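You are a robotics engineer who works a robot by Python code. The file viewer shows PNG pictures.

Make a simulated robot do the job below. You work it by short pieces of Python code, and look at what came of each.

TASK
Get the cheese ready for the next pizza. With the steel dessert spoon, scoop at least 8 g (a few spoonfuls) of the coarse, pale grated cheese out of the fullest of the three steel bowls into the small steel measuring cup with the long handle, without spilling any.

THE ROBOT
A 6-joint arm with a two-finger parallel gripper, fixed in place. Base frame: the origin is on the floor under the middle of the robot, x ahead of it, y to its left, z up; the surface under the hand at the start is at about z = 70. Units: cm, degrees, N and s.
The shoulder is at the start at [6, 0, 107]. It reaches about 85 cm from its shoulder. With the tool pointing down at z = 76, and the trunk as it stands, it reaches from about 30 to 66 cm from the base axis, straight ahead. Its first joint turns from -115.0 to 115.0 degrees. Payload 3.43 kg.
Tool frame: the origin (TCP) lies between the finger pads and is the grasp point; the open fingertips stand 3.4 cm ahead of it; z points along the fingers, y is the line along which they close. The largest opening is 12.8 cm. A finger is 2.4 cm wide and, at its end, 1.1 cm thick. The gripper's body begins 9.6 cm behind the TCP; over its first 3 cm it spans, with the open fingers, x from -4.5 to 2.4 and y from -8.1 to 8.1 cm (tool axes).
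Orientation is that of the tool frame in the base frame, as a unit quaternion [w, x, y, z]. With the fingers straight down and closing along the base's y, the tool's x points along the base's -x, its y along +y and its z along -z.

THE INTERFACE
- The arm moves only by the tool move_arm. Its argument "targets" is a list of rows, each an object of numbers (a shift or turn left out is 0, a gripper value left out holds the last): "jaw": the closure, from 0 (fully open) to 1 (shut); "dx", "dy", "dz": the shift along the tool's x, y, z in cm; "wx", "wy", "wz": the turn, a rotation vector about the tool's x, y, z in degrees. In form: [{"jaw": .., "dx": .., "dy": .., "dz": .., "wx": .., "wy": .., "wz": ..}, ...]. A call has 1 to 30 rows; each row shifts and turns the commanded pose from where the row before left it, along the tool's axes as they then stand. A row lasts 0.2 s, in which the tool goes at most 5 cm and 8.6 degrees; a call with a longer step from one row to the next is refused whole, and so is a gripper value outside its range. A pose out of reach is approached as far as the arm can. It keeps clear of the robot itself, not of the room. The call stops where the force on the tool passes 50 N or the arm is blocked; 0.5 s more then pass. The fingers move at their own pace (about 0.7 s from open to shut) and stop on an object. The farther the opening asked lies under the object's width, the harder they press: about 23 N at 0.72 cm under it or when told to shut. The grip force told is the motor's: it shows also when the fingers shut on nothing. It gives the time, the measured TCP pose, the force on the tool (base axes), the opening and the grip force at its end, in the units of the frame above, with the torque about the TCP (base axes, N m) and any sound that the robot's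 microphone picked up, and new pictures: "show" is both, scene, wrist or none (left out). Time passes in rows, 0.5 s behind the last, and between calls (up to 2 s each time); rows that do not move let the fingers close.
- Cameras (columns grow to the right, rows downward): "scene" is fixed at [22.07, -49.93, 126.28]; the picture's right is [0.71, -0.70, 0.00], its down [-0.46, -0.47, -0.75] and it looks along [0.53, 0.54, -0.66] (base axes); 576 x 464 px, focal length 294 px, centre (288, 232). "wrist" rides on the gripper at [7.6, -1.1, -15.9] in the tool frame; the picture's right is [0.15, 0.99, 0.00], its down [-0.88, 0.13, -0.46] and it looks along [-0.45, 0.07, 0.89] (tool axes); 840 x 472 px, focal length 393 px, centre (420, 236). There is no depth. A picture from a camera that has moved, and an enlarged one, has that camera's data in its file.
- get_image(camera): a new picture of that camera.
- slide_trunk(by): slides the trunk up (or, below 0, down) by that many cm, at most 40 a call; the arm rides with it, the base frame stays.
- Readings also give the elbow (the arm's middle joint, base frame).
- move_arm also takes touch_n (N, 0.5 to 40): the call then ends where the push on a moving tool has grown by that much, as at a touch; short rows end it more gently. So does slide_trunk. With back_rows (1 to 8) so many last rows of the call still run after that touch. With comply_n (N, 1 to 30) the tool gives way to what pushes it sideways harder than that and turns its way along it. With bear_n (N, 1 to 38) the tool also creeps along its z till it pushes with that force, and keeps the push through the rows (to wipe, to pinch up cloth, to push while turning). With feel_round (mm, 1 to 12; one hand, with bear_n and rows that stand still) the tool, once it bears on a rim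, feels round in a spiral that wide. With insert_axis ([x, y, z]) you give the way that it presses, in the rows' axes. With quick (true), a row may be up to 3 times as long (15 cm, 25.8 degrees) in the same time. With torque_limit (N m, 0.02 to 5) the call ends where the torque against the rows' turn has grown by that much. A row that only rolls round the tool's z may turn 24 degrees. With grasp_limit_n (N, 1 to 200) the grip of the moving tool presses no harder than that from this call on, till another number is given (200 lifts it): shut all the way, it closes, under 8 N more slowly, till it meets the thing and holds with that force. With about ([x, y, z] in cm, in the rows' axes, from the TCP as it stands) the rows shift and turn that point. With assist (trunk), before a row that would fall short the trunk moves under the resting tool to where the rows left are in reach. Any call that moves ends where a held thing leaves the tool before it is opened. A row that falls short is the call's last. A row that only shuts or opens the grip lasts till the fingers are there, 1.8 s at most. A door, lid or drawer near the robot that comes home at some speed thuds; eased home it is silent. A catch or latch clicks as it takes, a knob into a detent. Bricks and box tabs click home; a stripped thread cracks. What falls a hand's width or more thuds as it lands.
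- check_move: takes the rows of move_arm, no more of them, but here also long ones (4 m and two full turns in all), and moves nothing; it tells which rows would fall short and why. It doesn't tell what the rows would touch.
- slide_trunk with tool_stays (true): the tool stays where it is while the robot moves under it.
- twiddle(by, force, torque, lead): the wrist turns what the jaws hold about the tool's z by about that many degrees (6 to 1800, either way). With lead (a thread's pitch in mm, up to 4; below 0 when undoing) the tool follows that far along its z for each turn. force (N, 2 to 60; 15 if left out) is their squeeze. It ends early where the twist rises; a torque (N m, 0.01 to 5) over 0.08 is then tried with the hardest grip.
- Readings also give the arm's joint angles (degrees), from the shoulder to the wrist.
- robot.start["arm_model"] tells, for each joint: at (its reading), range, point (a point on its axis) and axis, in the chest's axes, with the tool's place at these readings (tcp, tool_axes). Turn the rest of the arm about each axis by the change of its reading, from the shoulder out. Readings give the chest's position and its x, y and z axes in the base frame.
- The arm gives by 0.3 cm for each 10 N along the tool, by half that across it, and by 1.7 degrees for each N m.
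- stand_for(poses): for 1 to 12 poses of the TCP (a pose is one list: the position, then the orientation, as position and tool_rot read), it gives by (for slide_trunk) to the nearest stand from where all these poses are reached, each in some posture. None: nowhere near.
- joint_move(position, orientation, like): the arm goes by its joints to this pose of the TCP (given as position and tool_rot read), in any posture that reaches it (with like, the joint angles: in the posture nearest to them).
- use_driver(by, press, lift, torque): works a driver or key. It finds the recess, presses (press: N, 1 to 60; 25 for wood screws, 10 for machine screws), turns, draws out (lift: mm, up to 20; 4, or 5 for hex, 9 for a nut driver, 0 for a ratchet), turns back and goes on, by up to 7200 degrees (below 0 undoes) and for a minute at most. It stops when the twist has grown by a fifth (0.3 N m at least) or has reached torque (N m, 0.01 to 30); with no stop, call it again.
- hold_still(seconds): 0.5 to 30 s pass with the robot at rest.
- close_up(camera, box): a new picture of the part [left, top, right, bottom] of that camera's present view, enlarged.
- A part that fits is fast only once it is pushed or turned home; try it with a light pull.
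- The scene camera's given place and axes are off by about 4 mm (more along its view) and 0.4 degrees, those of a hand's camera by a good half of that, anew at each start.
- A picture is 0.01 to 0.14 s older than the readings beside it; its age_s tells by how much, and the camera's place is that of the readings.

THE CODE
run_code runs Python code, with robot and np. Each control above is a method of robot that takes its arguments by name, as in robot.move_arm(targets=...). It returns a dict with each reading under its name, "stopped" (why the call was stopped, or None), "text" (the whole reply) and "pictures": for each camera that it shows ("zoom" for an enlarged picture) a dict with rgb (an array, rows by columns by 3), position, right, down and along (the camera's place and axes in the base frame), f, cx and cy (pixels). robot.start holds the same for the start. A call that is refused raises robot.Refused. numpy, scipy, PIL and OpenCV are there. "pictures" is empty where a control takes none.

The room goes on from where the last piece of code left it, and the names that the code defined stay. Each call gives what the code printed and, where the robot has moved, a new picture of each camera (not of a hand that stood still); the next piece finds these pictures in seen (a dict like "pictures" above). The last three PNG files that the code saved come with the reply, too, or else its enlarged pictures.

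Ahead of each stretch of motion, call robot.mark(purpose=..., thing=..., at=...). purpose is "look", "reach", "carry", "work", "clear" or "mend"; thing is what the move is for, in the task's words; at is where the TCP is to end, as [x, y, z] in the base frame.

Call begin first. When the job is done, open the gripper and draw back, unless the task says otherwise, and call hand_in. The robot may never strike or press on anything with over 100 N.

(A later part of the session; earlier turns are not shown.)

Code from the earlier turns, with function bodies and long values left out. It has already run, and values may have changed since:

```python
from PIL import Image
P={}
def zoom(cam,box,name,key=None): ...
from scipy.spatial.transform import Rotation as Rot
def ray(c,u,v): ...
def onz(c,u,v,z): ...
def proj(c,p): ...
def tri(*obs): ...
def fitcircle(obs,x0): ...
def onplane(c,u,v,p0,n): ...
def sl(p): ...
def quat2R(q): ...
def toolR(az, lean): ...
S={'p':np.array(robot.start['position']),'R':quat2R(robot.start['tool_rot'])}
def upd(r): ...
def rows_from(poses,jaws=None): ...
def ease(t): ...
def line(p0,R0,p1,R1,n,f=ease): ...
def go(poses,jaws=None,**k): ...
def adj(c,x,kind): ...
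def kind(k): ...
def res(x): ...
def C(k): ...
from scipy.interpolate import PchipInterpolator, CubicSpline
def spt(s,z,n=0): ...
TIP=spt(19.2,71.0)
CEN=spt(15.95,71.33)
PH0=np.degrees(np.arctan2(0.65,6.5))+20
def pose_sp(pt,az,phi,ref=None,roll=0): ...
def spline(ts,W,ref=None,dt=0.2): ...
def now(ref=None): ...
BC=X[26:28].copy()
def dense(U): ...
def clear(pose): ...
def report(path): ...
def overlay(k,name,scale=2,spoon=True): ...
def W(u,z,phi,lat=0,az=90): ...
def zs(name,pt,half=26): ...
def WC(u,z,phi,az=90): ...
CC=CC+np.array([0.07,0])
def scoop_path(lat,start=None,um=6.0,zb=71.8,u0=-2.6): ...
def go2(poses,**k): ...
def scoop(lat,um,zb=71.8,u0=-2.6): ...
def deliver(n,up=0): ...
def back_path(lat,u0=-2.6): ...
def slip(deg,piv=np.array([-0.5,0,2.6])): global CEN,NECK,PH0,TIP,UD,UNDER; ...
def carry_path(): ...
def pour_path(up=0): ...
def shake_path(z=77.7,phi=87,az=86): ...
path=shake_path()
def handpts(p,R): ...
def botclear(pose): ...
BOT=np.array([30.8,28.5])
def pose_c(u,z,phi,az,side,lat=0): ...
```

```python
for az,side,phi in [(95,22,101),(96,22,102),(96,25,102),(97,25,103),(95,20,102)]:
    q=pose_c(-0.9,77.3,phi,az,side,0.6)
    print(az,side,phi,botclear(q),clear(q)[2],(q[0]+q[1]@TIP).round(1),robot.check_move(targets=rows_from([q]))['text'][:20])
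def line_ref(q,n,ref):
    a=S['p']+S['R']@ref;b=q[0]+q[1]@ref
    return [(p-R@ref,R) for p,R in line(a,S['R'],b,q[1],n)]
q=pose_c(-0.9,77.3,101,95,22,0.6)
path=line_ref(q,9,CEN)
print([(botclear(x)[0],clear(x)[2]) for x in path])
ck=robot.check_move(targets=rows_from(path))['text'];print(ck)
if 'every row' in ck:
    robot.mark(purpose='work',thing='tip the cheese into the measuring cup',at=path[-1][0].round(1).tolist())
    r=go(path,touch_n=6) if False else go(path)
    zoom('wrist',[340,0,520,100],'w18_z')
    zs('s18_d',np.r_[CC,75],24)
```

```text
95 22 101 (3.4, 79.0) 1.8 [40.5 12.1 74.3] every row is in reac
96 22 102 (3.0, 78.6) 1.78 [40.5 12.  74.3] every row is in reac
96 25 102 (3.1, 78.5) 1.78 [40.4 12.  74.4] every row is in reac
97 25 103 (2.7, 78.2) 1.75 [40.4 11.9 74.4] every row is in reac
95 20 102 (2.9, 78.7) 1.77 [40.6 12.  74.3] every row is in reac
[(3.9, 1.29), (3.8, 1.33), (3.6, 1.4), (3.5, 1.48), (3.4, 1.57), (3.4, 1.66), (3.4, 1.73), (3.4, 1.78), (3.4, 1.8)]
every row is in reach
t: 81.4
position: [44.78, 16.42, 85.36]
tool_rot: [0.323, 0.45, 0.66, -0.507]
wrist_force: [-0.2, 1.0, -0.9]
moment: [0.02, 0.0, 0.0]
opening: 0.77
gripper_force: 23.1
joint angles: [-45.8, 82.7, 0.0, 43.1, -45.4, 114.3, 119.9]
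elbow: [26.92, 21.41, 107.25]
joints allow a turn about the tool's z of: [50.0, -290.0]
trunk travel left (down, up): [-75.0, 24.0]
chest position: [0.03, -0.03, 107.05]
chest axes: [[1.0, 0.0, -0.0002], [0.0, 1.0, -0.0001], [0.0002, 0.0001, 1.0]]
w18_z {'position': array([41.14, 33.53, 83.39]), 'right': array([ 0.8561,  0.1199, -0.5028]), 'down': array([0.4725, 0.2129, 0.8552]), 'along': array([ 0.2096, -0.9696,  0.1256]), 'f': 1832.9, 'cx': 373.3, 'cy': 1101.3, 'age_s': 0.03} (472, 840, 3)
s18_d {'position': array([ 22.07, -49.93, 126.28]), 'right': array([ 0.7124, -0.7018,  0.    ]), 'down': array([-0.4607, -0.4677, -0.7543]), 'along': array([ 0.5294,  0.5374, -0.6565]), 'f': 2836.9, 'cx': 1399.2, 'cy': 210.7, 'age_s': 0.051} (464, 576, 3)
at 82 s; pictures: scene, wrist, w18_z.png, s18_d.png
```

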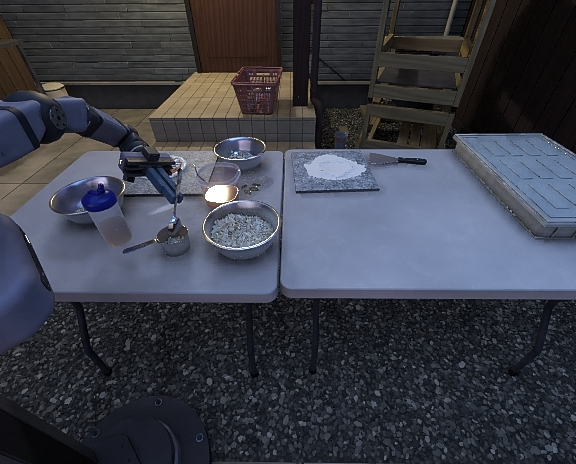

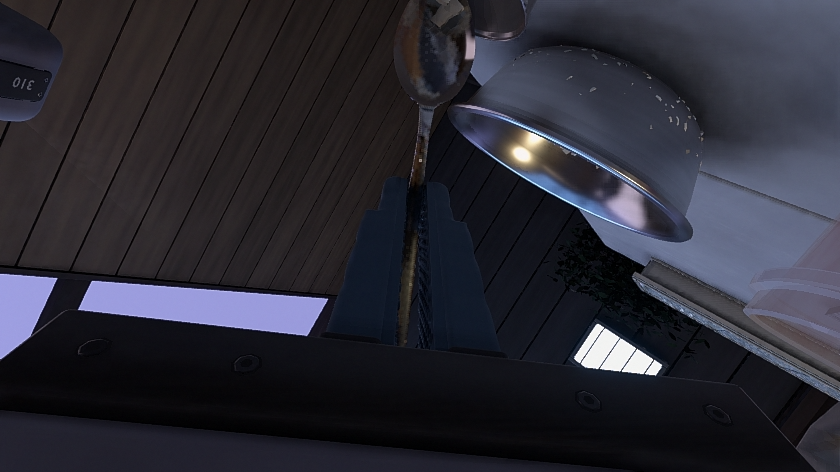

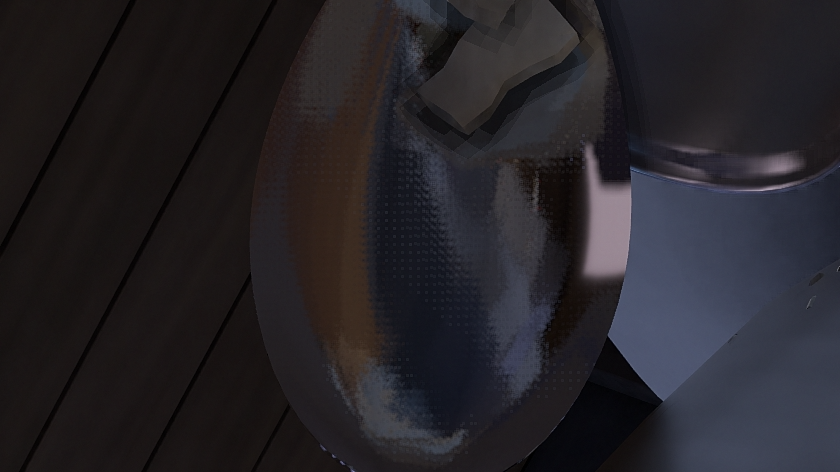

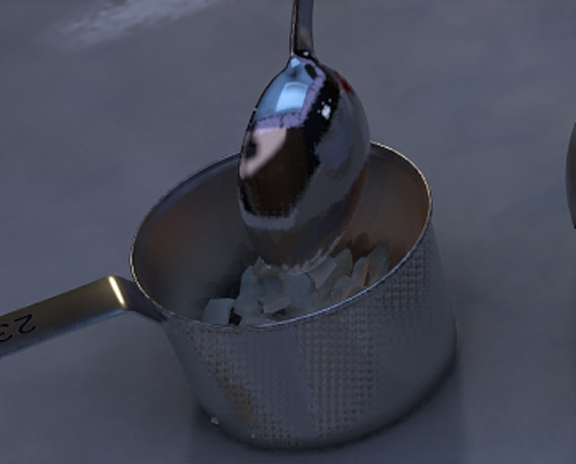

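```python
def pose6(w,ref):
    a=np.radians(w[3]);d=np.array([np.cos(a),np.sin(a),0])
    R=Rot.from_rotvec(np.radians(w[5])*d).as_matrix()@toolR(w[3],PH0-w[4])
    return np.array(w[:3])-R@ref,R
def now6(ref):
    y=S['R'][:,1];side=-np.degrees(np.arcsin(y[2]));az=np.degrees(np.arctan2(y[1],y[0]))+90
    a=np.radians(az);d=np.array([np.cos(a),np.sin(a),0])
    R=Rot.from_rotvec(-np.radians(side)*d).as_matrix()@S['R']
    lean=np.degrees(np.arctan2(R[:,2]@d,-R[2,2]))
    return list(S['p']+S['R']@ref)+[az,PH0-lean,side]
def spline6(ts,Wl,ref,dt=0.2):
    Wl=np.array([list(w)+[0]*(6-len(w)) for w in Wl],float);ts=np.array(ts,float)
    f=PchipInterpolator(np.r_[ts[0]-1,ts,ts[-1]+1],np.vstack([Wl[:1],Wl,Wl[-1:]]),axis=0)
    return [pose6(w,ref) for w in f(np.arange(ts[0]+dt,ts[-1]+1e-6,dt))]
def back_path(lat,u0=-2.6):
    w=now6(TIP)
    return spline6([0,0.8,1.6,2.4,3.1,3.9],[w,[CC[0],CC[1]-0.8,76.2,93,w[4]-16,w[5]*.6],[CC[0]+0.8,CC[1]-0.8,79.3,91,66,w[5]*.15],[47.5+lat*0.3,8.2,80.6,90,55],[53.2+lat*0.8,2.0,79.6,90,50],W(u0,75.8,48,lat)],TIP)
print(np.round(now6(TIP),2))
b=back_path(0,-2.6);report(b);print([botclear(x)[0] for x in b])
sp=scoop_path(0,W(-2.6,75.8,48,0),um=6,zb=71.9)
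print([clear(q)[0] for q in sp])
print(robot.check_move(targets=rows_from(b))['text'])
```

```text
[ 40.63  12.22  74.37  94.99 101.1   22.26]
[40.7 12.3 74.5] [44.7 16.1 85.7] 0.45 2.0 (5.64, 58, 2.05, 74.55)
[40.7 12.5 75. ] [44.5 15.4 86.5] 1.11 4.9 (5.57, 58, 2.3, 75.0)
[40.8 12.8 75.6] [44.2 14.4 87.5] 1.41 6.2 (5.56, 58, 2.63, 75.59)
[41.  12.9 76.2] [43.8 13.4 88.3] 1.38 5.8 (5.57, 58, 2.93, 76.19)
[41.1 12.9 76.9] [43.4 12.3 89.2] 1.43 5.6 (5.69, 58, 3.31, 76.91)
[41.2 12.9 77.8] [43.  11.1 90. ] 1.53 6.1 (5.98, 58, 3.89, 77.79)
[41.5 12.9 78.7] [42.6 10.  90.8] 1.36 5.7 (6.35, 58, 4.49, 78.64)
[41.8 12.9 79.3] [42.5  9.2 91.2] 0.99 4.6 (6.58, 58, 4.91, 79.28)
[42.6 12.4 79.8] [43.1  8.  91.4] 1.29 3.6 (6.0, 44, 4.89, 79.73)
[44.  11.2 80.2] [44.3  6.2 91.6] 2.16 3.2 (4.77, 48, 4.95, 80.15)
[45.8  9.7 80.5] [45.9  4.2 91.7] 2.57 2.7 (3.56, 51, 5.76, 80.45)
[47.5  8.2 80.6] [47.5  2.3 91.6] 2.52 2.1 (3.17, 52, 7.09, 80.57)
[49.2  6.4 80.5] [49.2  0.2 91.3] 2.74 1.8 (3.78, 52, 8.83, 80.46)
[51.1  4.4 80.2] [51.1 -2.1 90.8] 3.04 1.6 (5.63, 52, 11.04, 80.17)
[52.7  2.6 79.8] [52.7 -4.2 90.3] 2.6 1.2 (6.94, 57, 13.05, 79.78)
[53.6  1.5 79.3] [53.6 -5.4 89.7] 1.68 0.8 (6.72, 38, 14.23, 79.23)
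[54.4  0.6 78.1] [54.4 -6.4 88.4] 1.77 0.7 (5.49, 36, 15.12, 78.11)
[55.  -0.1 76.8] [55.  -7.2 87.1] 1.71 0.6 (4.23, 36, 15.86, 76.81)
[55.4 -0.5 75.9] [55.4 -7.7 86.1] 1.12 0.3 (3.47, 35, 16.35, 75.9)
[3.8, 4.1, 4.3, 4.9, 6.1, 7.2, 8.5, 9.8, 11.3, 13.3, 15.6, 17.8, 20.2, 22.8, 25.0, 26.1, 26.8, 27.2, 27.5]
[3.41, 3.46, 3.23, 2.88, 2.67, 2.12, 1.69, 1.5, 1.52, 1.72, 1.67, 1.56, 1.45, 1.34, 1.22, 1.11, 1.09, 1.11, 1.08, 1.06, 1.12, 1.24, 1.32, 1.35, 1.33, 1.29, 1.29, 1.33, 1.4, 1.43]
every row is in reach
at 82 s; pictures: scene, wrist
```

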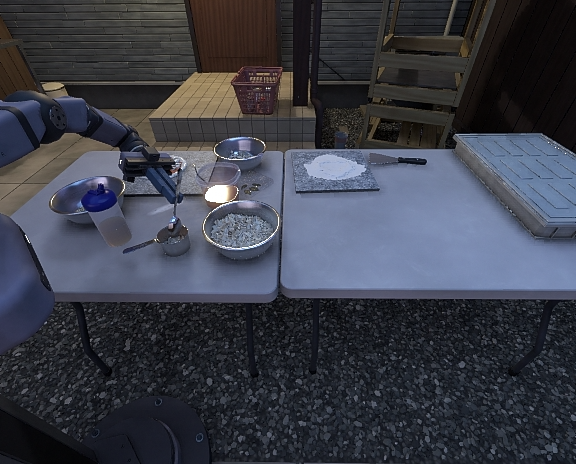

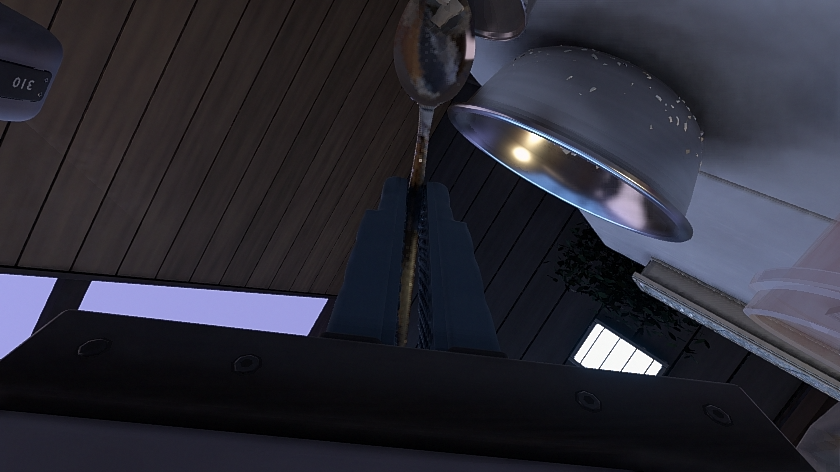

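```python
def back_path(lat,u0=-2.6):
    w=now6(TIP)
    return spline6([0,0.8,1.6,2.4,3.2,4.0],[w,[CC[0],CC[1]-0.8,76.2,93,w[4]-16,w[5]*.6],[CC[0]+0.5,CC[1]-0.6,79.3,91,64,w[5]*.15],[47.5+lat*0.3,8.2,80.6,90,52],[53.2+lat*0.8,2.0,79.6,90,49],W(u0,75.8,48,lat)],TIP)
scoop(0,6.0,71.9,-2.6)
zs('s19_c',S['p']+S['R']@CEN+np.array([0,1,0.5]),18)
zoom('wrist',[300,0,560,146],'w19_z')
zs('s19_d',np.r_[CC+np.array([3,-1]),73],36)
```

```text
t 86.0 stopped None F [-0.6, 0.4, -0.3] open 0.77 tip [55.33 -0.56 75.65 90.29 47.88] []
min clearance 1.06
t 93.0 stopped None F [0.1, -0.3, -0.4] open 0.77 tip [55.47  7.37 83.95 90.08 -8.18] []
s19_c {'position': array([ 22.07, -49.93, 126.28]), 'right': array([ 0.7124, -0.7018,  0.    ]), 'down': array([-0.4607, -0.4677, -0.7543]), 'along': array([ 0.5294,  0.5374, -0.6565]), 'f': 3782.5, 'cx': 1011.1, 'cy': 680.5, 'age_s': 0.096} (464, 576, 3)
w19_z {'position': array([ 54.38,  -8.53, 100.96]), 'right': array([0.9892, 0.1199, 0.0841]), 'down': array([ 0.1322, -0.9782, -0.1606]), 'along': array([ 0.0629,  0.1699, -0.9834]), 'f': 1269.0, 'cx': 387.7, 'cy': 762.5, 'age_s': 0.042} (472, 840, 3)
s19_d {'position': array([ 22.07, -49.93, 126.28]), 'right': array([ 0.7124, -0.7018,  0.    ]), 'down': array([-0.4607, -0.4677, -0.7543]), 'along': array([ 0.5294,  0.5374, -0.6565]), 'f': 1891.3, 'cx': 940.5, 'cy': 204.9, 'age_s': 0.096} (464, 576, 3)
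at 93 s; pictures: scene, wrist, s19_c.png, w19_z.png, s19_d.png
```

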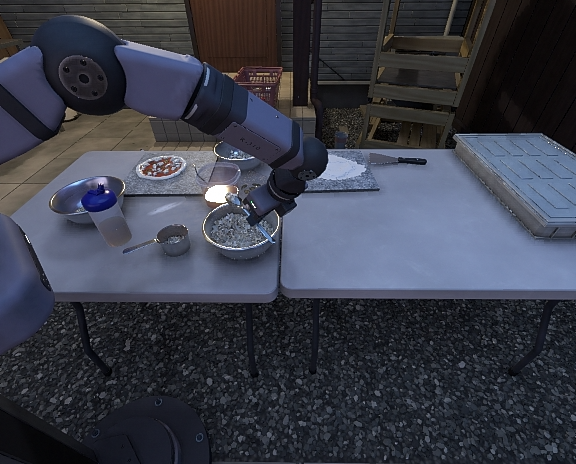

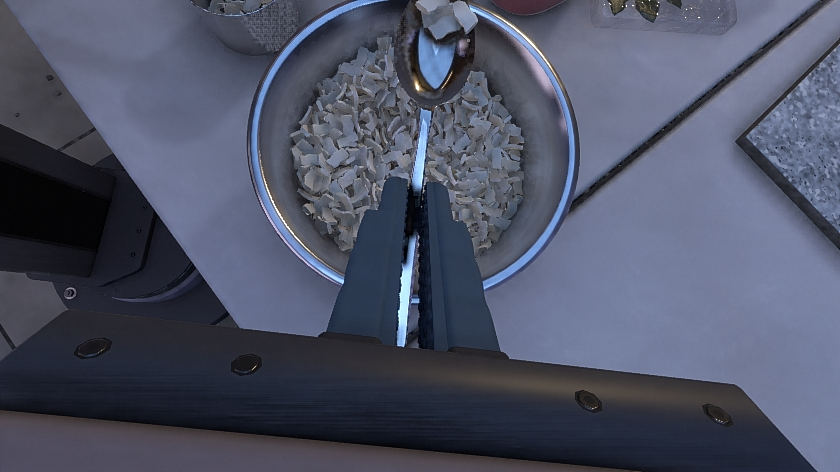

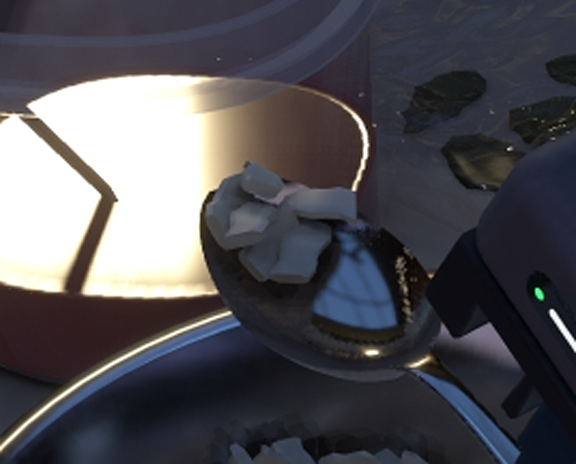

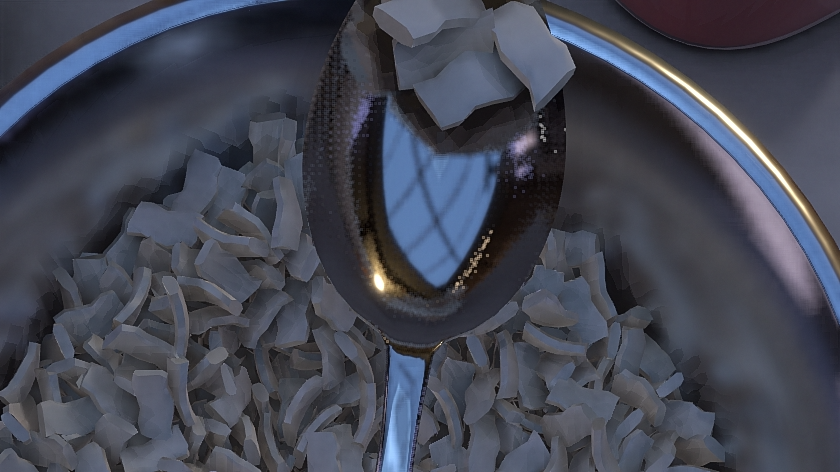

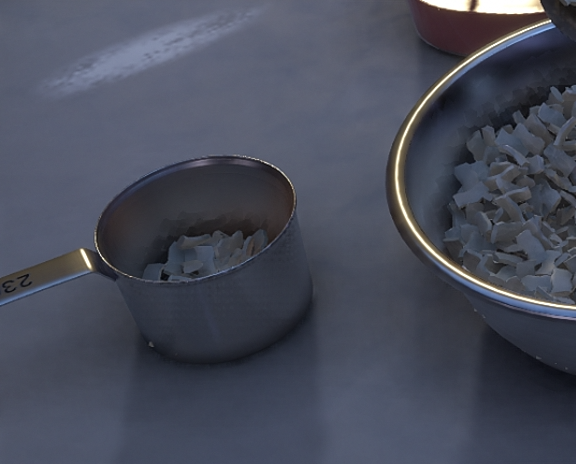

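```python
P['w19']=seen['wrist']
zoom('scene',[196,190,286,262],'s19_b')
zoom('wrist',[230,0,600,300],'w19_b')
import cv2
from scipy.ndimage import map_coordinates,uniform_filter,gaussian_filter
def ortho(k,z,n=200,h=10):
    c=C(k);g=np.linspace(-h,h,n);Xg,Yg=np.meshgrid(BC[0]+g,BC[1]-g)
    uv=proj(c,np.stack([Xg,Yg,0*Xg+z],-1));im=gaussian_filter(c['rgb'].astype(float).mean(2),0.8)
    return map_coordinates(im,[uv[...,1],uv[...,0]],order=1)
zsx=np.arange(71,76.6,0.1);sc=[]
for z in zsx:
    a=ortho('s19_b',z);b=ortho('w19_b',z)
    a=a-gaussian_filter(a,5);b=b-gaussian_filter(b,5)
    a=a/np.sqrt(gaussian_filter(a*a,5)+1);b=b/np.sqrt(gaussian_filter(b*b,5)+1)
    sc.append(gaussian_filter(a*b,8))
sc=np.array(sc);sc=gaussian_filter(sc,(1,0,0));H=zsx[sc.argmax(0)];Q=sc.max(0)
print('cols lat',np.arange(-7.5,8,1.5))
for u in np.arange(7.5,-8,-1.5):
    print('%5.1f'%u,' '.join(('%5.1f'%H[int((10-u)*10),int((10+l)*10)]) if Q[int((10-u)*10),int((10+l)*10)]>0.2 and np.hypot(u,l)<8.3 else '    .' for l in np.arange(-7.5,8,1.5)))
```

```text
s19_b {'position': array([ 22.07, -49.93, 126.28]), 'right': array([ 0.7124, -0.7018,  0.    ]), 'down': array([-0.4607, -0.4677, -0.7543]), 'along': array([ 0.5294,  0.5374, -0.6565]), 'f': 1878.2, 'cx': 588.8, 'cy': 270.4, 'age_s': 0.096} (464, 576, 3)
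w19_b {'position': array([ 54.38,  -8.53, 100.96]), 'right': array([0.9892, 0.1199, 0.0841]), 'down': array([ 0.1322, -0.9782, -0.1606]), 'along': array([ 0.0629,  0.1699, -0.9834]), 'f': 618.0, 'cx': 427.9, 'cy': 371.3, 'age_s': 0.042} (472, 840, 3)
cols lat [-7.5 -6.  -4.5 -3.  -1.5  0.   1.5  3.   4.5  6.   7.5]
  7.5     .     .     .  75.6     .     .  75.8  74.7     .     .     .
  6.0     .     .  74.9  75.0  74.8  73.5  76.0     .  73.9     .     .
  4.5     .  74.3  74.9     .     .     .     .  73.7     .     .     .
  3.0  74.3  74.3     .     .  72.5  72.6  72.9  73.0     .     .     .
  1.5  73.0  73.9  73.7     .  72.5  72.4     .  72.7  73.0     .  73.0
  0.0     .  73.8  73.6  73.1  72.7     .     .  73.1     .     .  73.1
 -1.5  74.7  73.5  73.6     .     .  74.0     .  73.2     .     .  73.1
 -3.0  74.8     .     .     .     .     .  72.6     .     .  73.2  73.1
 -4.5     .     .     .     .     .     .     .     .     .     .     .
 -6.0     .     .     .     .     .     .     .     .     .     .     .
 -7.5     .     .     .     .     .     .     .     .     .     .     .
at 93 s; pictures: s19_b.png, w19_b.png
```

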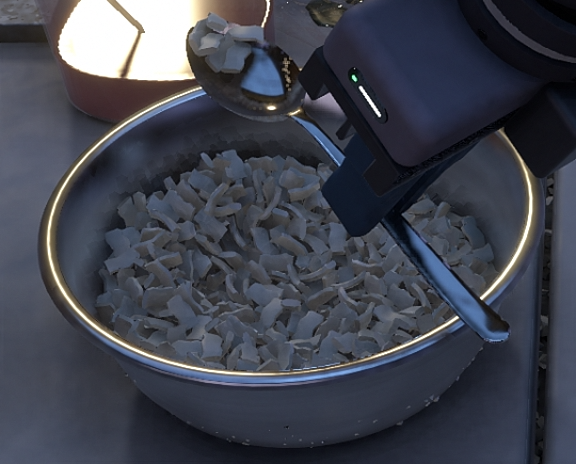

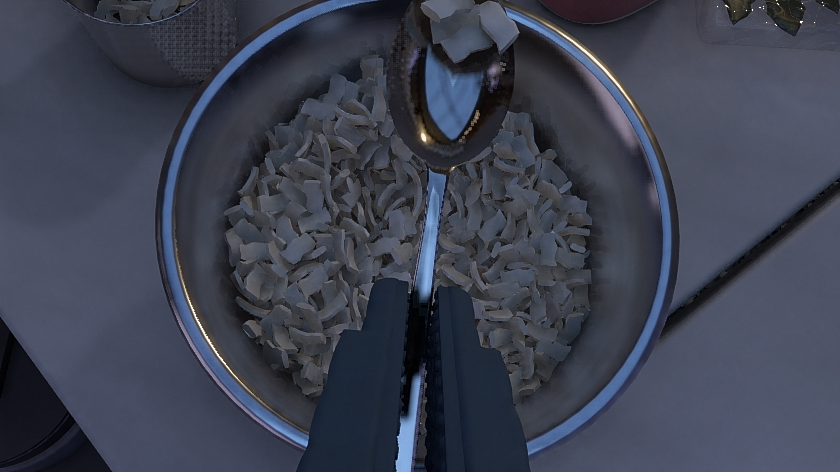

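```python
def scoop_path2(az,lat,start=None,um=6.6,zb=71.8,u0=-1.6):
    w=now() if start is None else start
    k=0.45*abs(lat)
    ts=[0,0.7,1.5,2.3,3.1,3.8,4.6,5.4,6.0]
    a=W(um,76.4,17+k,lat,az);e=W(5.4,83.8,-8,-1.2,90)
    m=list(0.4*np.array(a)+0.6*np.array(e));m[2]=81.3;m[4]=0.5;a[3]=az-(az-90)*0.2
    Ws=[w,W(u0+1.4,73.2,45,lat,az),W(1.7,zb+0.2,41,lat,az),W(um-2.8,zb,36+k,lat,az),W(um-0.9,zb+0.4,30.5+k,lat,az),W(um,73.4,26+k,lat,az),a,m,e]
    return spline(ts,Ws)
az,lat=112,-1.3
st=W(-1.6,75.0,46,lat,az)
w=now()
mid=list(0.5*(np.array(w)+np.array(st)));mid[2]=80;mid[4]=22
b=spline([0,1.1,2.2],[w,mid,st]);report(b)
sp=scoop_path2(az,lat,st)
print([clear(q)[0] for q in sp])
print(robot.check_move(targets=rows_from(b+sp[1::2]))['text'])
```

```text
[55.5  7.1 83.7] [55.6 -5.3 83.8] 0.32 2.0 (1.93, 8, 14.55, 78.93)
[55.4  6.6 83.1] [55.9 -5.8 84.3] 0.77 5.2 (2.92, 10, 14.5, 79.95)
[55.3  5.8 82.3] [56.4 -6.4 84.9] 0.92 7.1 (4.06, 13, 14.33, 81.17)
[55.2  4.9 81.4] [56.8 -6.8 85.5] 0.82 7.7 (4.52, 54, 14.23, 80.65)
[55.2  4.1 80.4] [57.1 -7.  85.9] 0.56 7.1 (4.95, 53, 14.22, 79.95)
[55.1  3.3 79.6] [57.3 -7.1 86. ] 0.29 5.7 (5.16, 54, 14.28, 79.27)
[55.   2.5 78.5] [57.5 -7.1 86. ] 0.22 6.2 (5.2, 54, 14.42, 78.28)
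[54.9  1.6 77.2] [57.7 -7.1 85.7] 0.28 6.3 (4.86, 55, 14.7, 77.17)
[54.9  0.8 76.1] [57.7 -7.1 85.4] 0.34 5.6 (4.27, 30, 15.07, 76.09)
[54.8  0.3 75.3] [57.7 -7.  85.1] 0.32 4.0 (3.76, 30, 15.4, 75.28)
[54.8  0.  75. ] [57.6 -7.  84.9] 0.14 1.5 (3.57, 30, 15.54, 74.96)
[3.57, 3.1, 2.64, 2.43, 1.9, 1.39, 1.1, 1.14, 1.39, 1.54, 1.43, 1.31, 1.19, 1.09, 0.99, 0.9, 0.94, 1.02, 1.05, 1.07, 1.16, 1.28, 1.38, 1.44, 1.45, 1.43, 1.42, 1.43, 1.45, 1.46]
every row is in reach
at 93 s; pictures: scene, wrist
```

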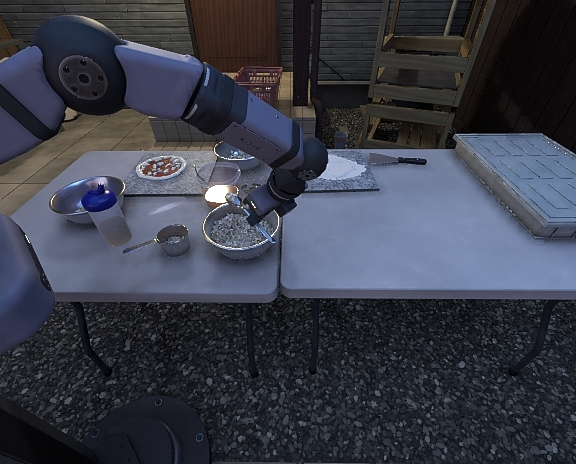

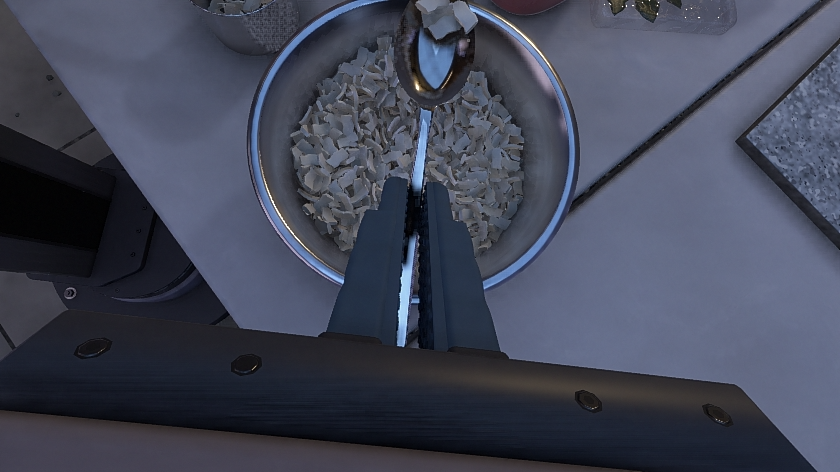

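```python
def scoop_path2(az,lat,start=None,um=6.3,zb=71.8,u0=-1.6):
    w=now() if start is None else start
    k=0.45*abs(lat)
    ts=[0,0.7,1.5,2.3,3.1,3.8,4.6,5.4,6.0]
    a=W(um-0.5,76.4,17.5+k,lat,az);e=W(5.2,83.8,-8,-1.2,90)
    m=list(0.4*np.array(a)+0.6*np.array(e));m[2]=81.3;m[4]=0.5;a[3]=az-(az-90)*0.2
    Ws=[w,W(u0+1.4,73.2,45,lat,az),W(1.7,zb+0.2,41.5,lat,az),W(um-2.6,zb,36.5+k,lat,az),W(um-0.8,zb+0.4,31+k,lat,az),W(um,73.4,26.5+k,lat,az),a,m,e]
    return spline(ts,Ws)
robot.mark(purpose='work',thing='scoop grated cheese with the spoon',at=sp[-1][0].round(1).tolist())
r=go2(b)
sp=scoop_path2(az,lat)
print(min(clear(q)[0] for q in sp))
r=go2(sp,touch_n=5)
if r['stopped']: print(r['text'])
zs('s20_c',S['p']+S['R']@CEN+np.array([0,1,0.5]),18)
zoom('wrist',[300,0,560,146],'w20_z')
zs('s20_h',S['p']+S['R']@np.array([2,0,3.]),45);overlay('s20_h','s20_h')
```

```text
t 95.9 stopped None F [0.1, -1.0, -1.0] open 0.77 tip [ 54.88   0.21  75.12 111.72  46.02] []
0.97
t 103.2 stopped None F [-1.0, -0.1, -0.7] open 0.77 tip [54.15  7.08 83.68 90.13 -7.57] []
s20_c {'position': array([ 22.07, -49.93, 126.28]), 'right': array([ 0.7124, -0.7018,  0.    ]), 'down': array([-0.4607, -0.4677, -0.7543]), 'along': array([ 0.5294,  0.5374, -0.6565]), 'f': 3782.5, 'cx': 1054.9, 'cy': 639.3, 'age_s': 0.101} (464, 576, 3)
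w20_z {'position': array([ 53.19,  -8.57, 100.75]), 'right': array([0.9892, 0.1206, 0.0835]), 'down': array([ 0.1321, -0.9797, -0.1505]), 'along': array([ 0.0636,  0.1598, -0.985 ]), 'f': 1269.0, 'cx': 387.7, 'cy': 762.5, 'age_s': 0.047} (472, 840, 3)
s20_h {'position': array([ 22.07, -49.93, 126.28]), 'right': array([ 0.7124, -0.7018,  0.    ]), 'down': array([-0.4607, -0.4677, -0.7543]), 'along': array([ 0.5294,  0.5374, -0.6565]), 'f': 1513.0, 'cx': 505.0, 'cy': 310.4, 'age_s': 0.101} (464, 576, 3)
at 103 s; pictures: scene, wrist, s20_c.png, w20_z.png, s20_h.png
```

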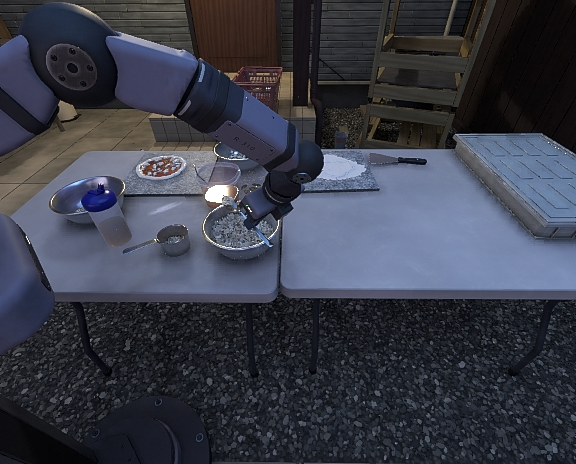

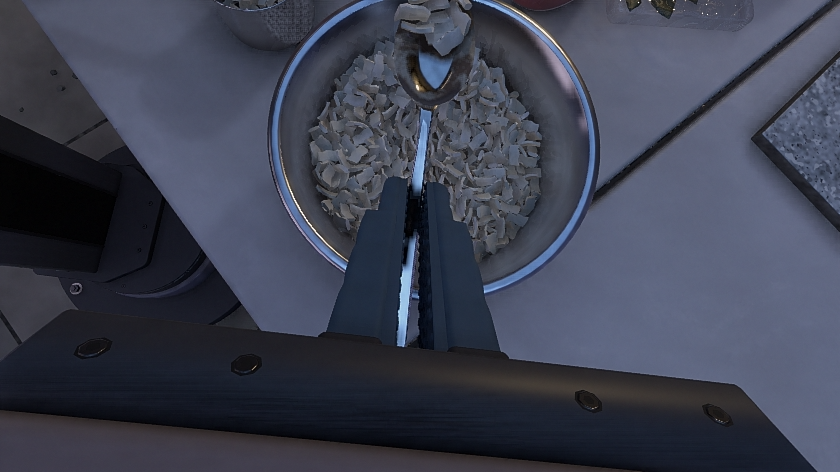

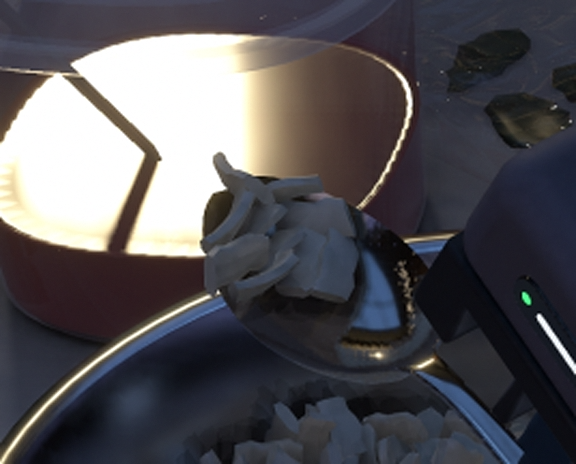

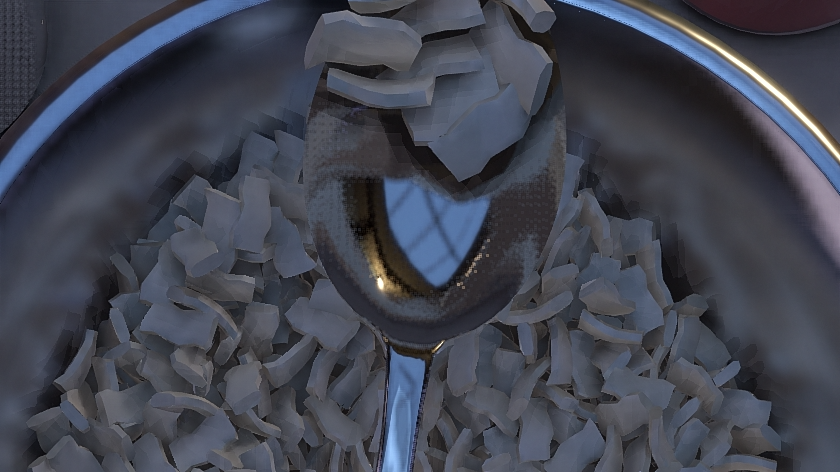

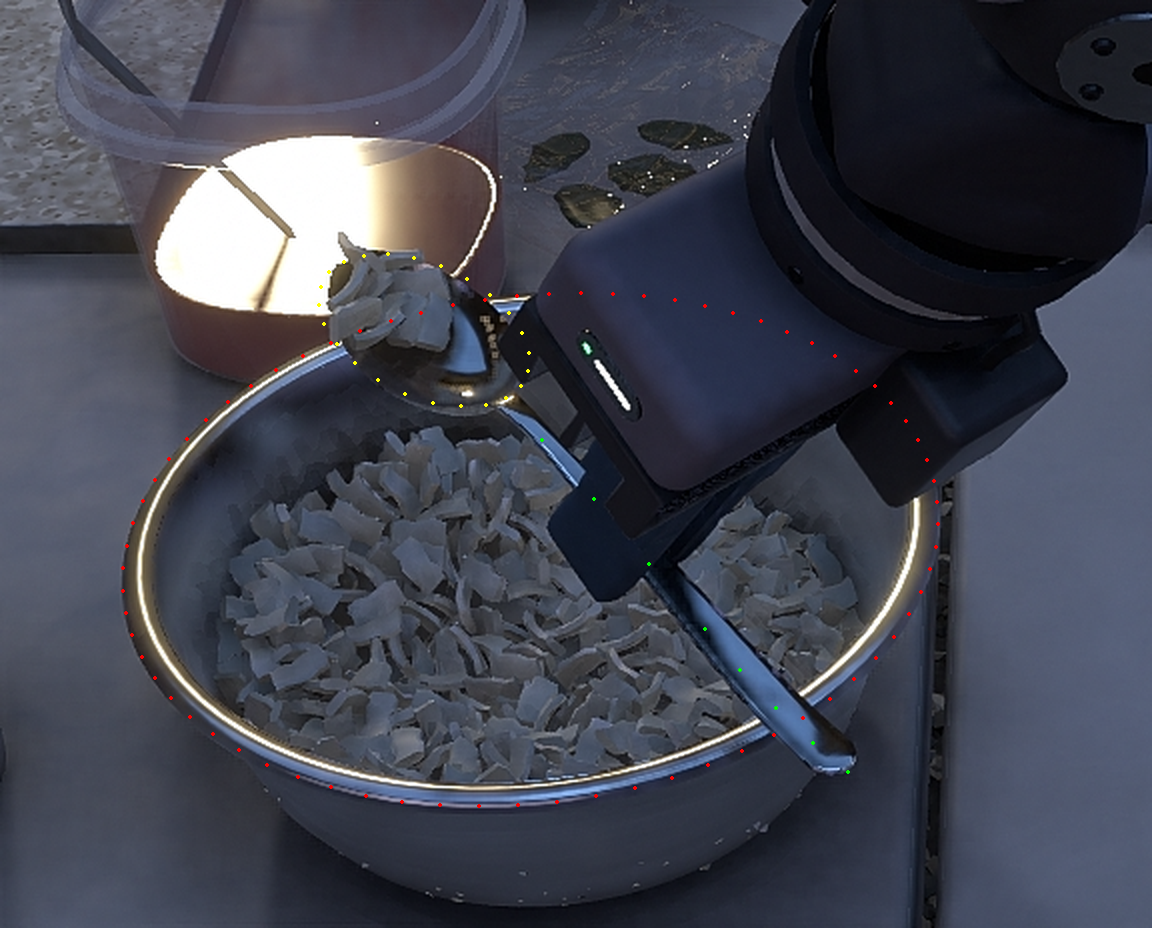

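```python
def WC6(u,z,phi,az,side,lat=0):
    a=np.radians(az);w=WC(u,z,phi,az);w[0]+=lat*np.sin(a);w[1]-=lat*np.cos(a);return w+[side]
def pour_path(up=0):
    return spline6([0,1.0,2.0,3.0,4.6],[now6(CEN),WC6(-1.35,76.4,20,90,0),WC6(-1.65,76.45+up*.6,42,90,3),WC6(-1.9,77.2+up,65,91,9,0.2),WC6(-1.0,77.4+up*.7,101,95,22,0.6)],CEN)
def deliver(n,up=0):
    path=carry_path()
    print('min clearance',min(clear(q)[0] for q in path))
    robot.mark(purpose='carry',thing='spoonful of cheese to the measuring cup',at=path[-1][0].round(1).tolist())
    r=go2(path,show='wrist')
    if r['stopped']: print(r['text']);return
    Image.fromarray(r['pictures']['wrist']['rgb']).save(f'over{n}.png');P[f'w_over{n}']=r['pictures']['wrist']
    path=pour_path(up)
    rows=rows_from(path)
    ck=robot.check_move(targets=rows)['text']
    cl=min(clear(q)[2] for q in path);bc=min(botclear(q)[0] for q in path)
    print(ck,cl,bc)
    if 'every row' not in ck or cl<0.6 or bc<2: return
    robot.mark(purpose='work',thing='tip the cheese into the measuring cup',at=path[-1][0].round(1).tolist())
    r=go2(path)
    if r['stopped']: print(r['text'])
deliver(4)
zoom('wrist',[340,0,520,100],'w21_z')
zs('s21_d',np.r_[CC,75],24)
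```

```text
min clearance 1.37
t 108.1 stopped None F [0.8, 0.2, -1.0] open 0.77 tip [41.01 15.92 77.37 90.04  2.86] []
every row is in reach 0.95 3.4
t 113.1 stopped None F [0.3, 0.1, -0.1] open 0.77 tip [ 40.42  11.95  74.5   94.64 102.45] []
w21_z {'position': array([41.24, 33.39, 83.46]), 'right': array([ 0.8575,  0.1165, -0.5012]), 'down': array([0.4711, 0.2136, 0.8558]), 'along': array([ 0.2068, -0.9699,  0.1282]), 'f': 1832.9, 'cx': 373.3, 'cy': 1101.3, 'age_s': 0.023} (472, 840, 3)
s21_d {'position': array([ 22.07, -49.93, 126.28]), 'right': array([ 0.7124, -0.7018,  0.    ]), 'down': array([-0.4607, -0.4677, -0.7543]), 'along': array([ 0.5294,  0.5374, -0.6565]), 'f': 2836.9, 'cx': 1399.2, 'cy': 210.7, 'age_s': 0.077} (464, 576, 3)
at 113 s; pictures: scene, wrist, over4.png, w21_z.png, s21_d.png
```

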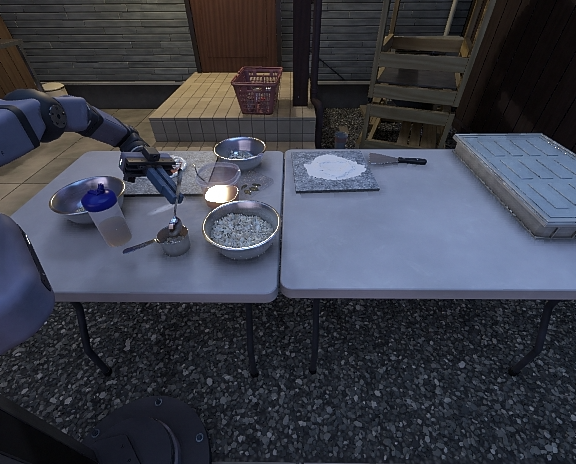

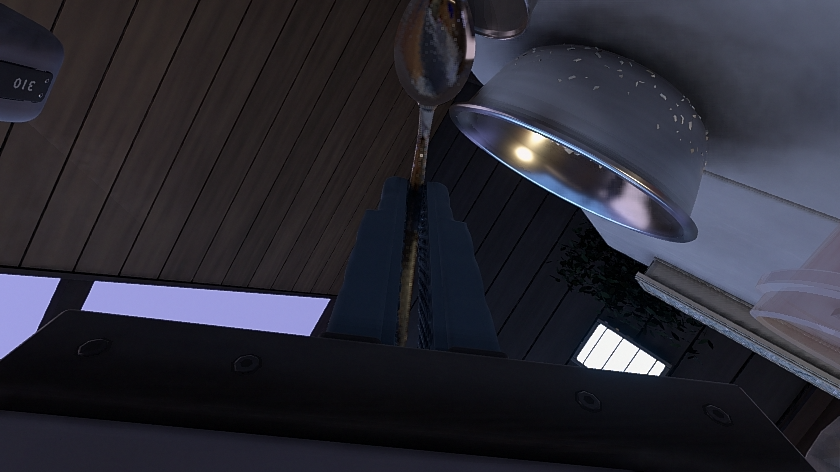

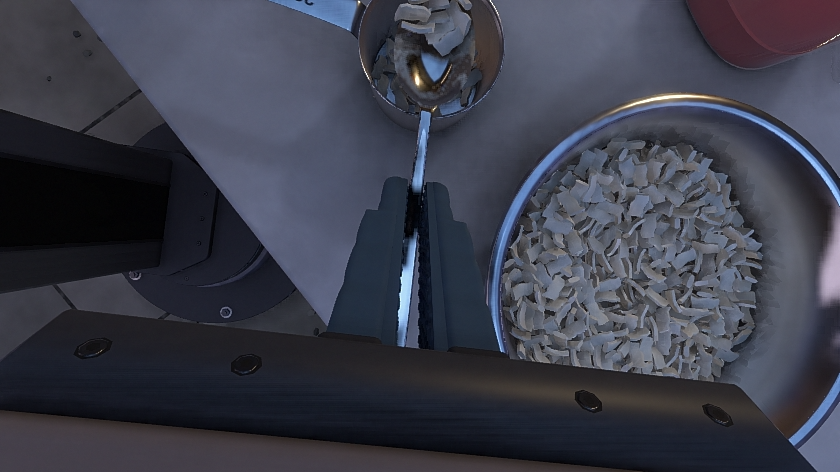

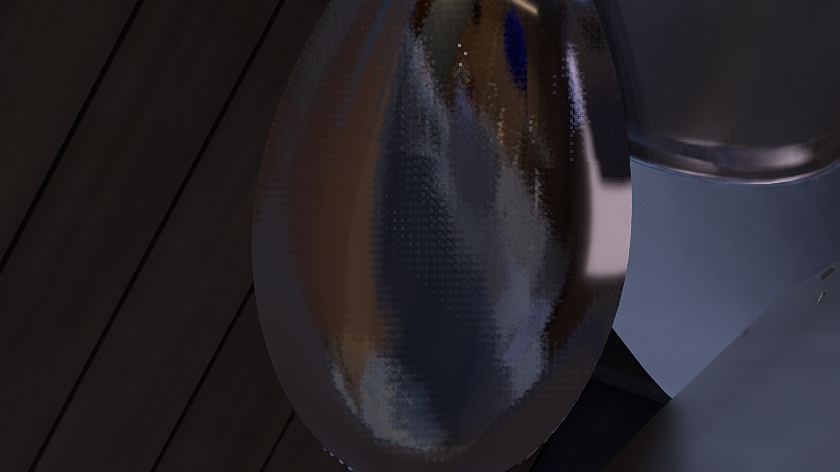

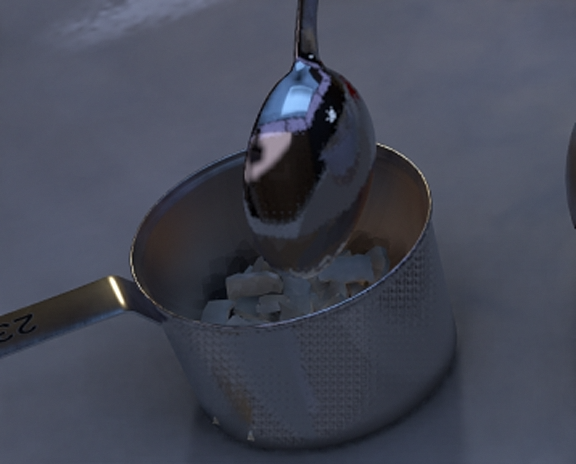

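```python
zoom('scene',[196,190,286,262],'s21_b')
def hmap(k1,k2):
    sc=[]
    for z in zsx:
        a=ortho(k1,z);b=ortho(k2,z)
        a=a-gaussian_filter(a,5);b=b-gaussian_filter(b,5)
        a=a/np.sqrt(gaussian_filter(a*a,5)+1);b=b/np.sqrt(gaussian_filter(b*b,5)+1)
        sc.append(gaussian_filter(a*b,8))
    sc=gaussian_filter(np.array(sc),(1,0,0));H=zsx[sc.argmax(0)];Q=sc.max(0)
    print('  lat',' '.join('%5.1f'%l for l in np.arange(-7.5,8,1.5)))
    for u in np.arange(7.5,-8,-1.5):
        print('%5.1f'%u,' '.join(('%5.1f'%H[int((10-u)*10),int((10+l)*10)]) if Q[int((10-u)*10),int((10+l)*10)]>0.2 and np.hypot(u,l)<8.3 else '    .' for l in np.arange(-7.5,8,1.5)))
hmap('s21_b','w_over4')
```

```text
s21_b {'position': array([ 22.07, -49.93, 126.28]), 'right': array([ 0.7124, -0.7018,  0.    ]), 'down': array([-0.4607, -0.4677, -0.7543]), 'along': array([ 0.5294,  0.5374, -0.6565]), 'f': 1878.2, 'cx': 588.8, 'cy': 270.4, 'age_s': 0.077} (464, 576, 3)
  lat  -7.5  -6.0  -4.5  -3.0  -1.5   0.0   1.5   3.0   4.5   6.0   7.5
  7.5     .     .     .  74.8  75.1  75.0  74.9  74.5     .     .     .
  6.0     .     .  75.1     .     .     .     .     .  74.2     .     .
  4.5     .  74.8     .  73.9  74.3  73.5     .     .     .     .     .
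  3.0  74.0  73.7     .     .     .     .     .     .     .  71.4  73.3
  1.5     .  73.8     .     .     .     .  75.4     .     .  75.6  75.4
  0.0     .     .     .     .  72.4     .     .     .     .  75.6  75.8
 -1.5  74.5     .     .     .     .     .     .     .  73.2  75.7  75.8
 -3.0  74.9     .     .     .     .     .     .     .     .     .  76.5
 -4.5     .  71.4     .     .     .     .     .     .     .     .     .
 -6.0     .     .  75.6     .  74.3  74.1  74.0  72.2  72.3     .     .
 -7.5     .     .     .  72.6  74.4  74.3  74.2  74.2     .     .     .
at 113 s; pictures: s21_b.png
```

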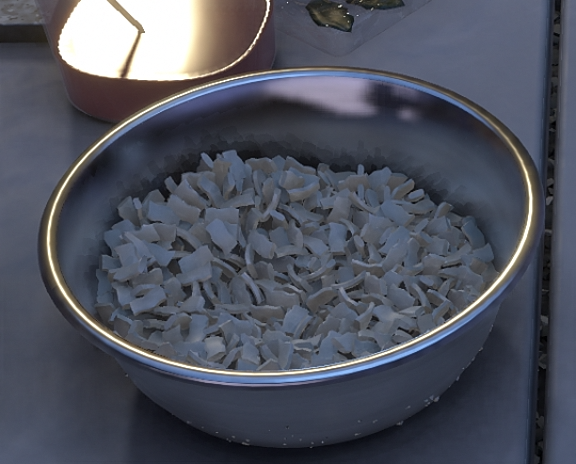

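```python
def back_path2(st):
    w=now6(TIP)
    return spline6([0,0.8,1.6,2.4,3.2,4.0],[w,[CC[0],CC[1]-0.8,76.2,93,w[4]-16,w[5]*.6],[CC[0]+0.5,CC[1]-0.6,79.3,91,64,w[5]*.15],[47.7,8.2,80.6,89,52],[st[0]-2.0,st[1]+2.6,79.4,0.5*(st[3]+88),48],st],TIP)
az,lat=85,0.8
st=W(-1.8,75.2,46.5,lat,az)
b=back_path2(st)
def scoop_path3(az,lat,start=None,um=6.7,zb=71.4,u0=-1.8):
    w=now() if start is None else start
    ts=[0,0.7,1.5,2.3,3.1,3.8,4.6,5.4,6.0]
    Ws=[w,W(u0+1.5,73.0,45.5,lat,az),W(1.7,zb+0.25,42.5,lat,az),W(um-2.8,zb,37.5,lat,az),W(um-0.8,zb+0.5,31.8,lat,az),W(um,73.3,26.8,lat,az),W(um-0.5,76.4,17.5,lat,az+1),W(um-1.1,81.3,0.5,lat*.6,88.5),W(5.2,83.8,-8,0,90)]
    return spline(ts,Ws)
sp=scoop_path3(az,lat,st)
c1=min(min(clear(q)[0],clear(q)[2]) for q in b);c2=min(clear(q)[0] for q in sp);c3=min(botclear(q)[0] for q in b)
ck=robot.check_move(targets=rows_from(b+sp[2::3]))['text'];print(c1,c2,c3,ck)
if c1>1 and c2>0.7 and c3>2 and 'every row' in ck:
    robot.mark(purpose='carry',thing='steel dessert spoon to the grated cheese',at=b[-1][0].round(1).tolist())
    r=go2(b)
    sp=scoop_path3(az,lat)
    robot.mark(purpose='work',thing='scoop grated cheese with the spoon',at=sp[-1][0].round(1).tolist())
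    r=go2(sp,touch_n=5)
    if r['stopped']: print(r['text'])
    zs('s22_c',S['p']+S['R']@CEN+np.array([0,1,0.5]),18)
    zoom('wrist',[300,0,560,146],'w22_z')
    zs('s22_h',S['p']+S['R']@np.array([2,0,3.]),45);overlay('s22_h','s22_h')
```

```text
1.85 0.91 3.6 every row is in reach
t 117.5 stopped None F [0.7, 0.2, 0.3] open 0.77 tip [56.26  0.08 75.14 85.34 46.09] []
t 124.5 stopped None F [0.3, -0.6, -1.0] open 0.77 tip [55.17  7.55 83.72 89.69 -7.9 ] []
s22_c {'position': array([ 22.07, -49.93, 126.28]), 'right': array([ 0.7124, -0.7018,  0.    ]), 'down': array([-0.4607, -0.4677, -0.7543]), 'along': array([ 0.5294,  0.5374, -0.6565]), 'f': 3782.5, 'cx': 1027.8, 'cy': 668.9, 'age_s': 0.102} (464, 576, 3)
w22_z {'position': array([ 54.17,  -8.33, 100.92]), 'right': array([0.99  , 0.1131, 0.0846]), 'down': array([ 0.1253, -0.9797, -0.1569]), 'along': array([ 0.0651,  0.1659, -0.984 ]), 'f': 1269.0, 'cx': 387.7, 'cy': 762.5, 'age_s': 0.048} (472, 840, 3)
s22_h {'position': array([ 22.07, -49.93, 126.28]), 'right': array([ 0.7124, -0.7018,  0.    ]), 'down': array([-0.4607, -0.4677, -0.7543]), 'along': array([ 0.5294,  0.5374, -0.6565]), 'f': 1513.0, 'cx': 495.8, 'cy': 322.7, 'age_s': 0.102} (464, 576, 3)
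at 125 s; pictures: scene, wrist, s22_c.png, w22_z.png, s22_h.png
```

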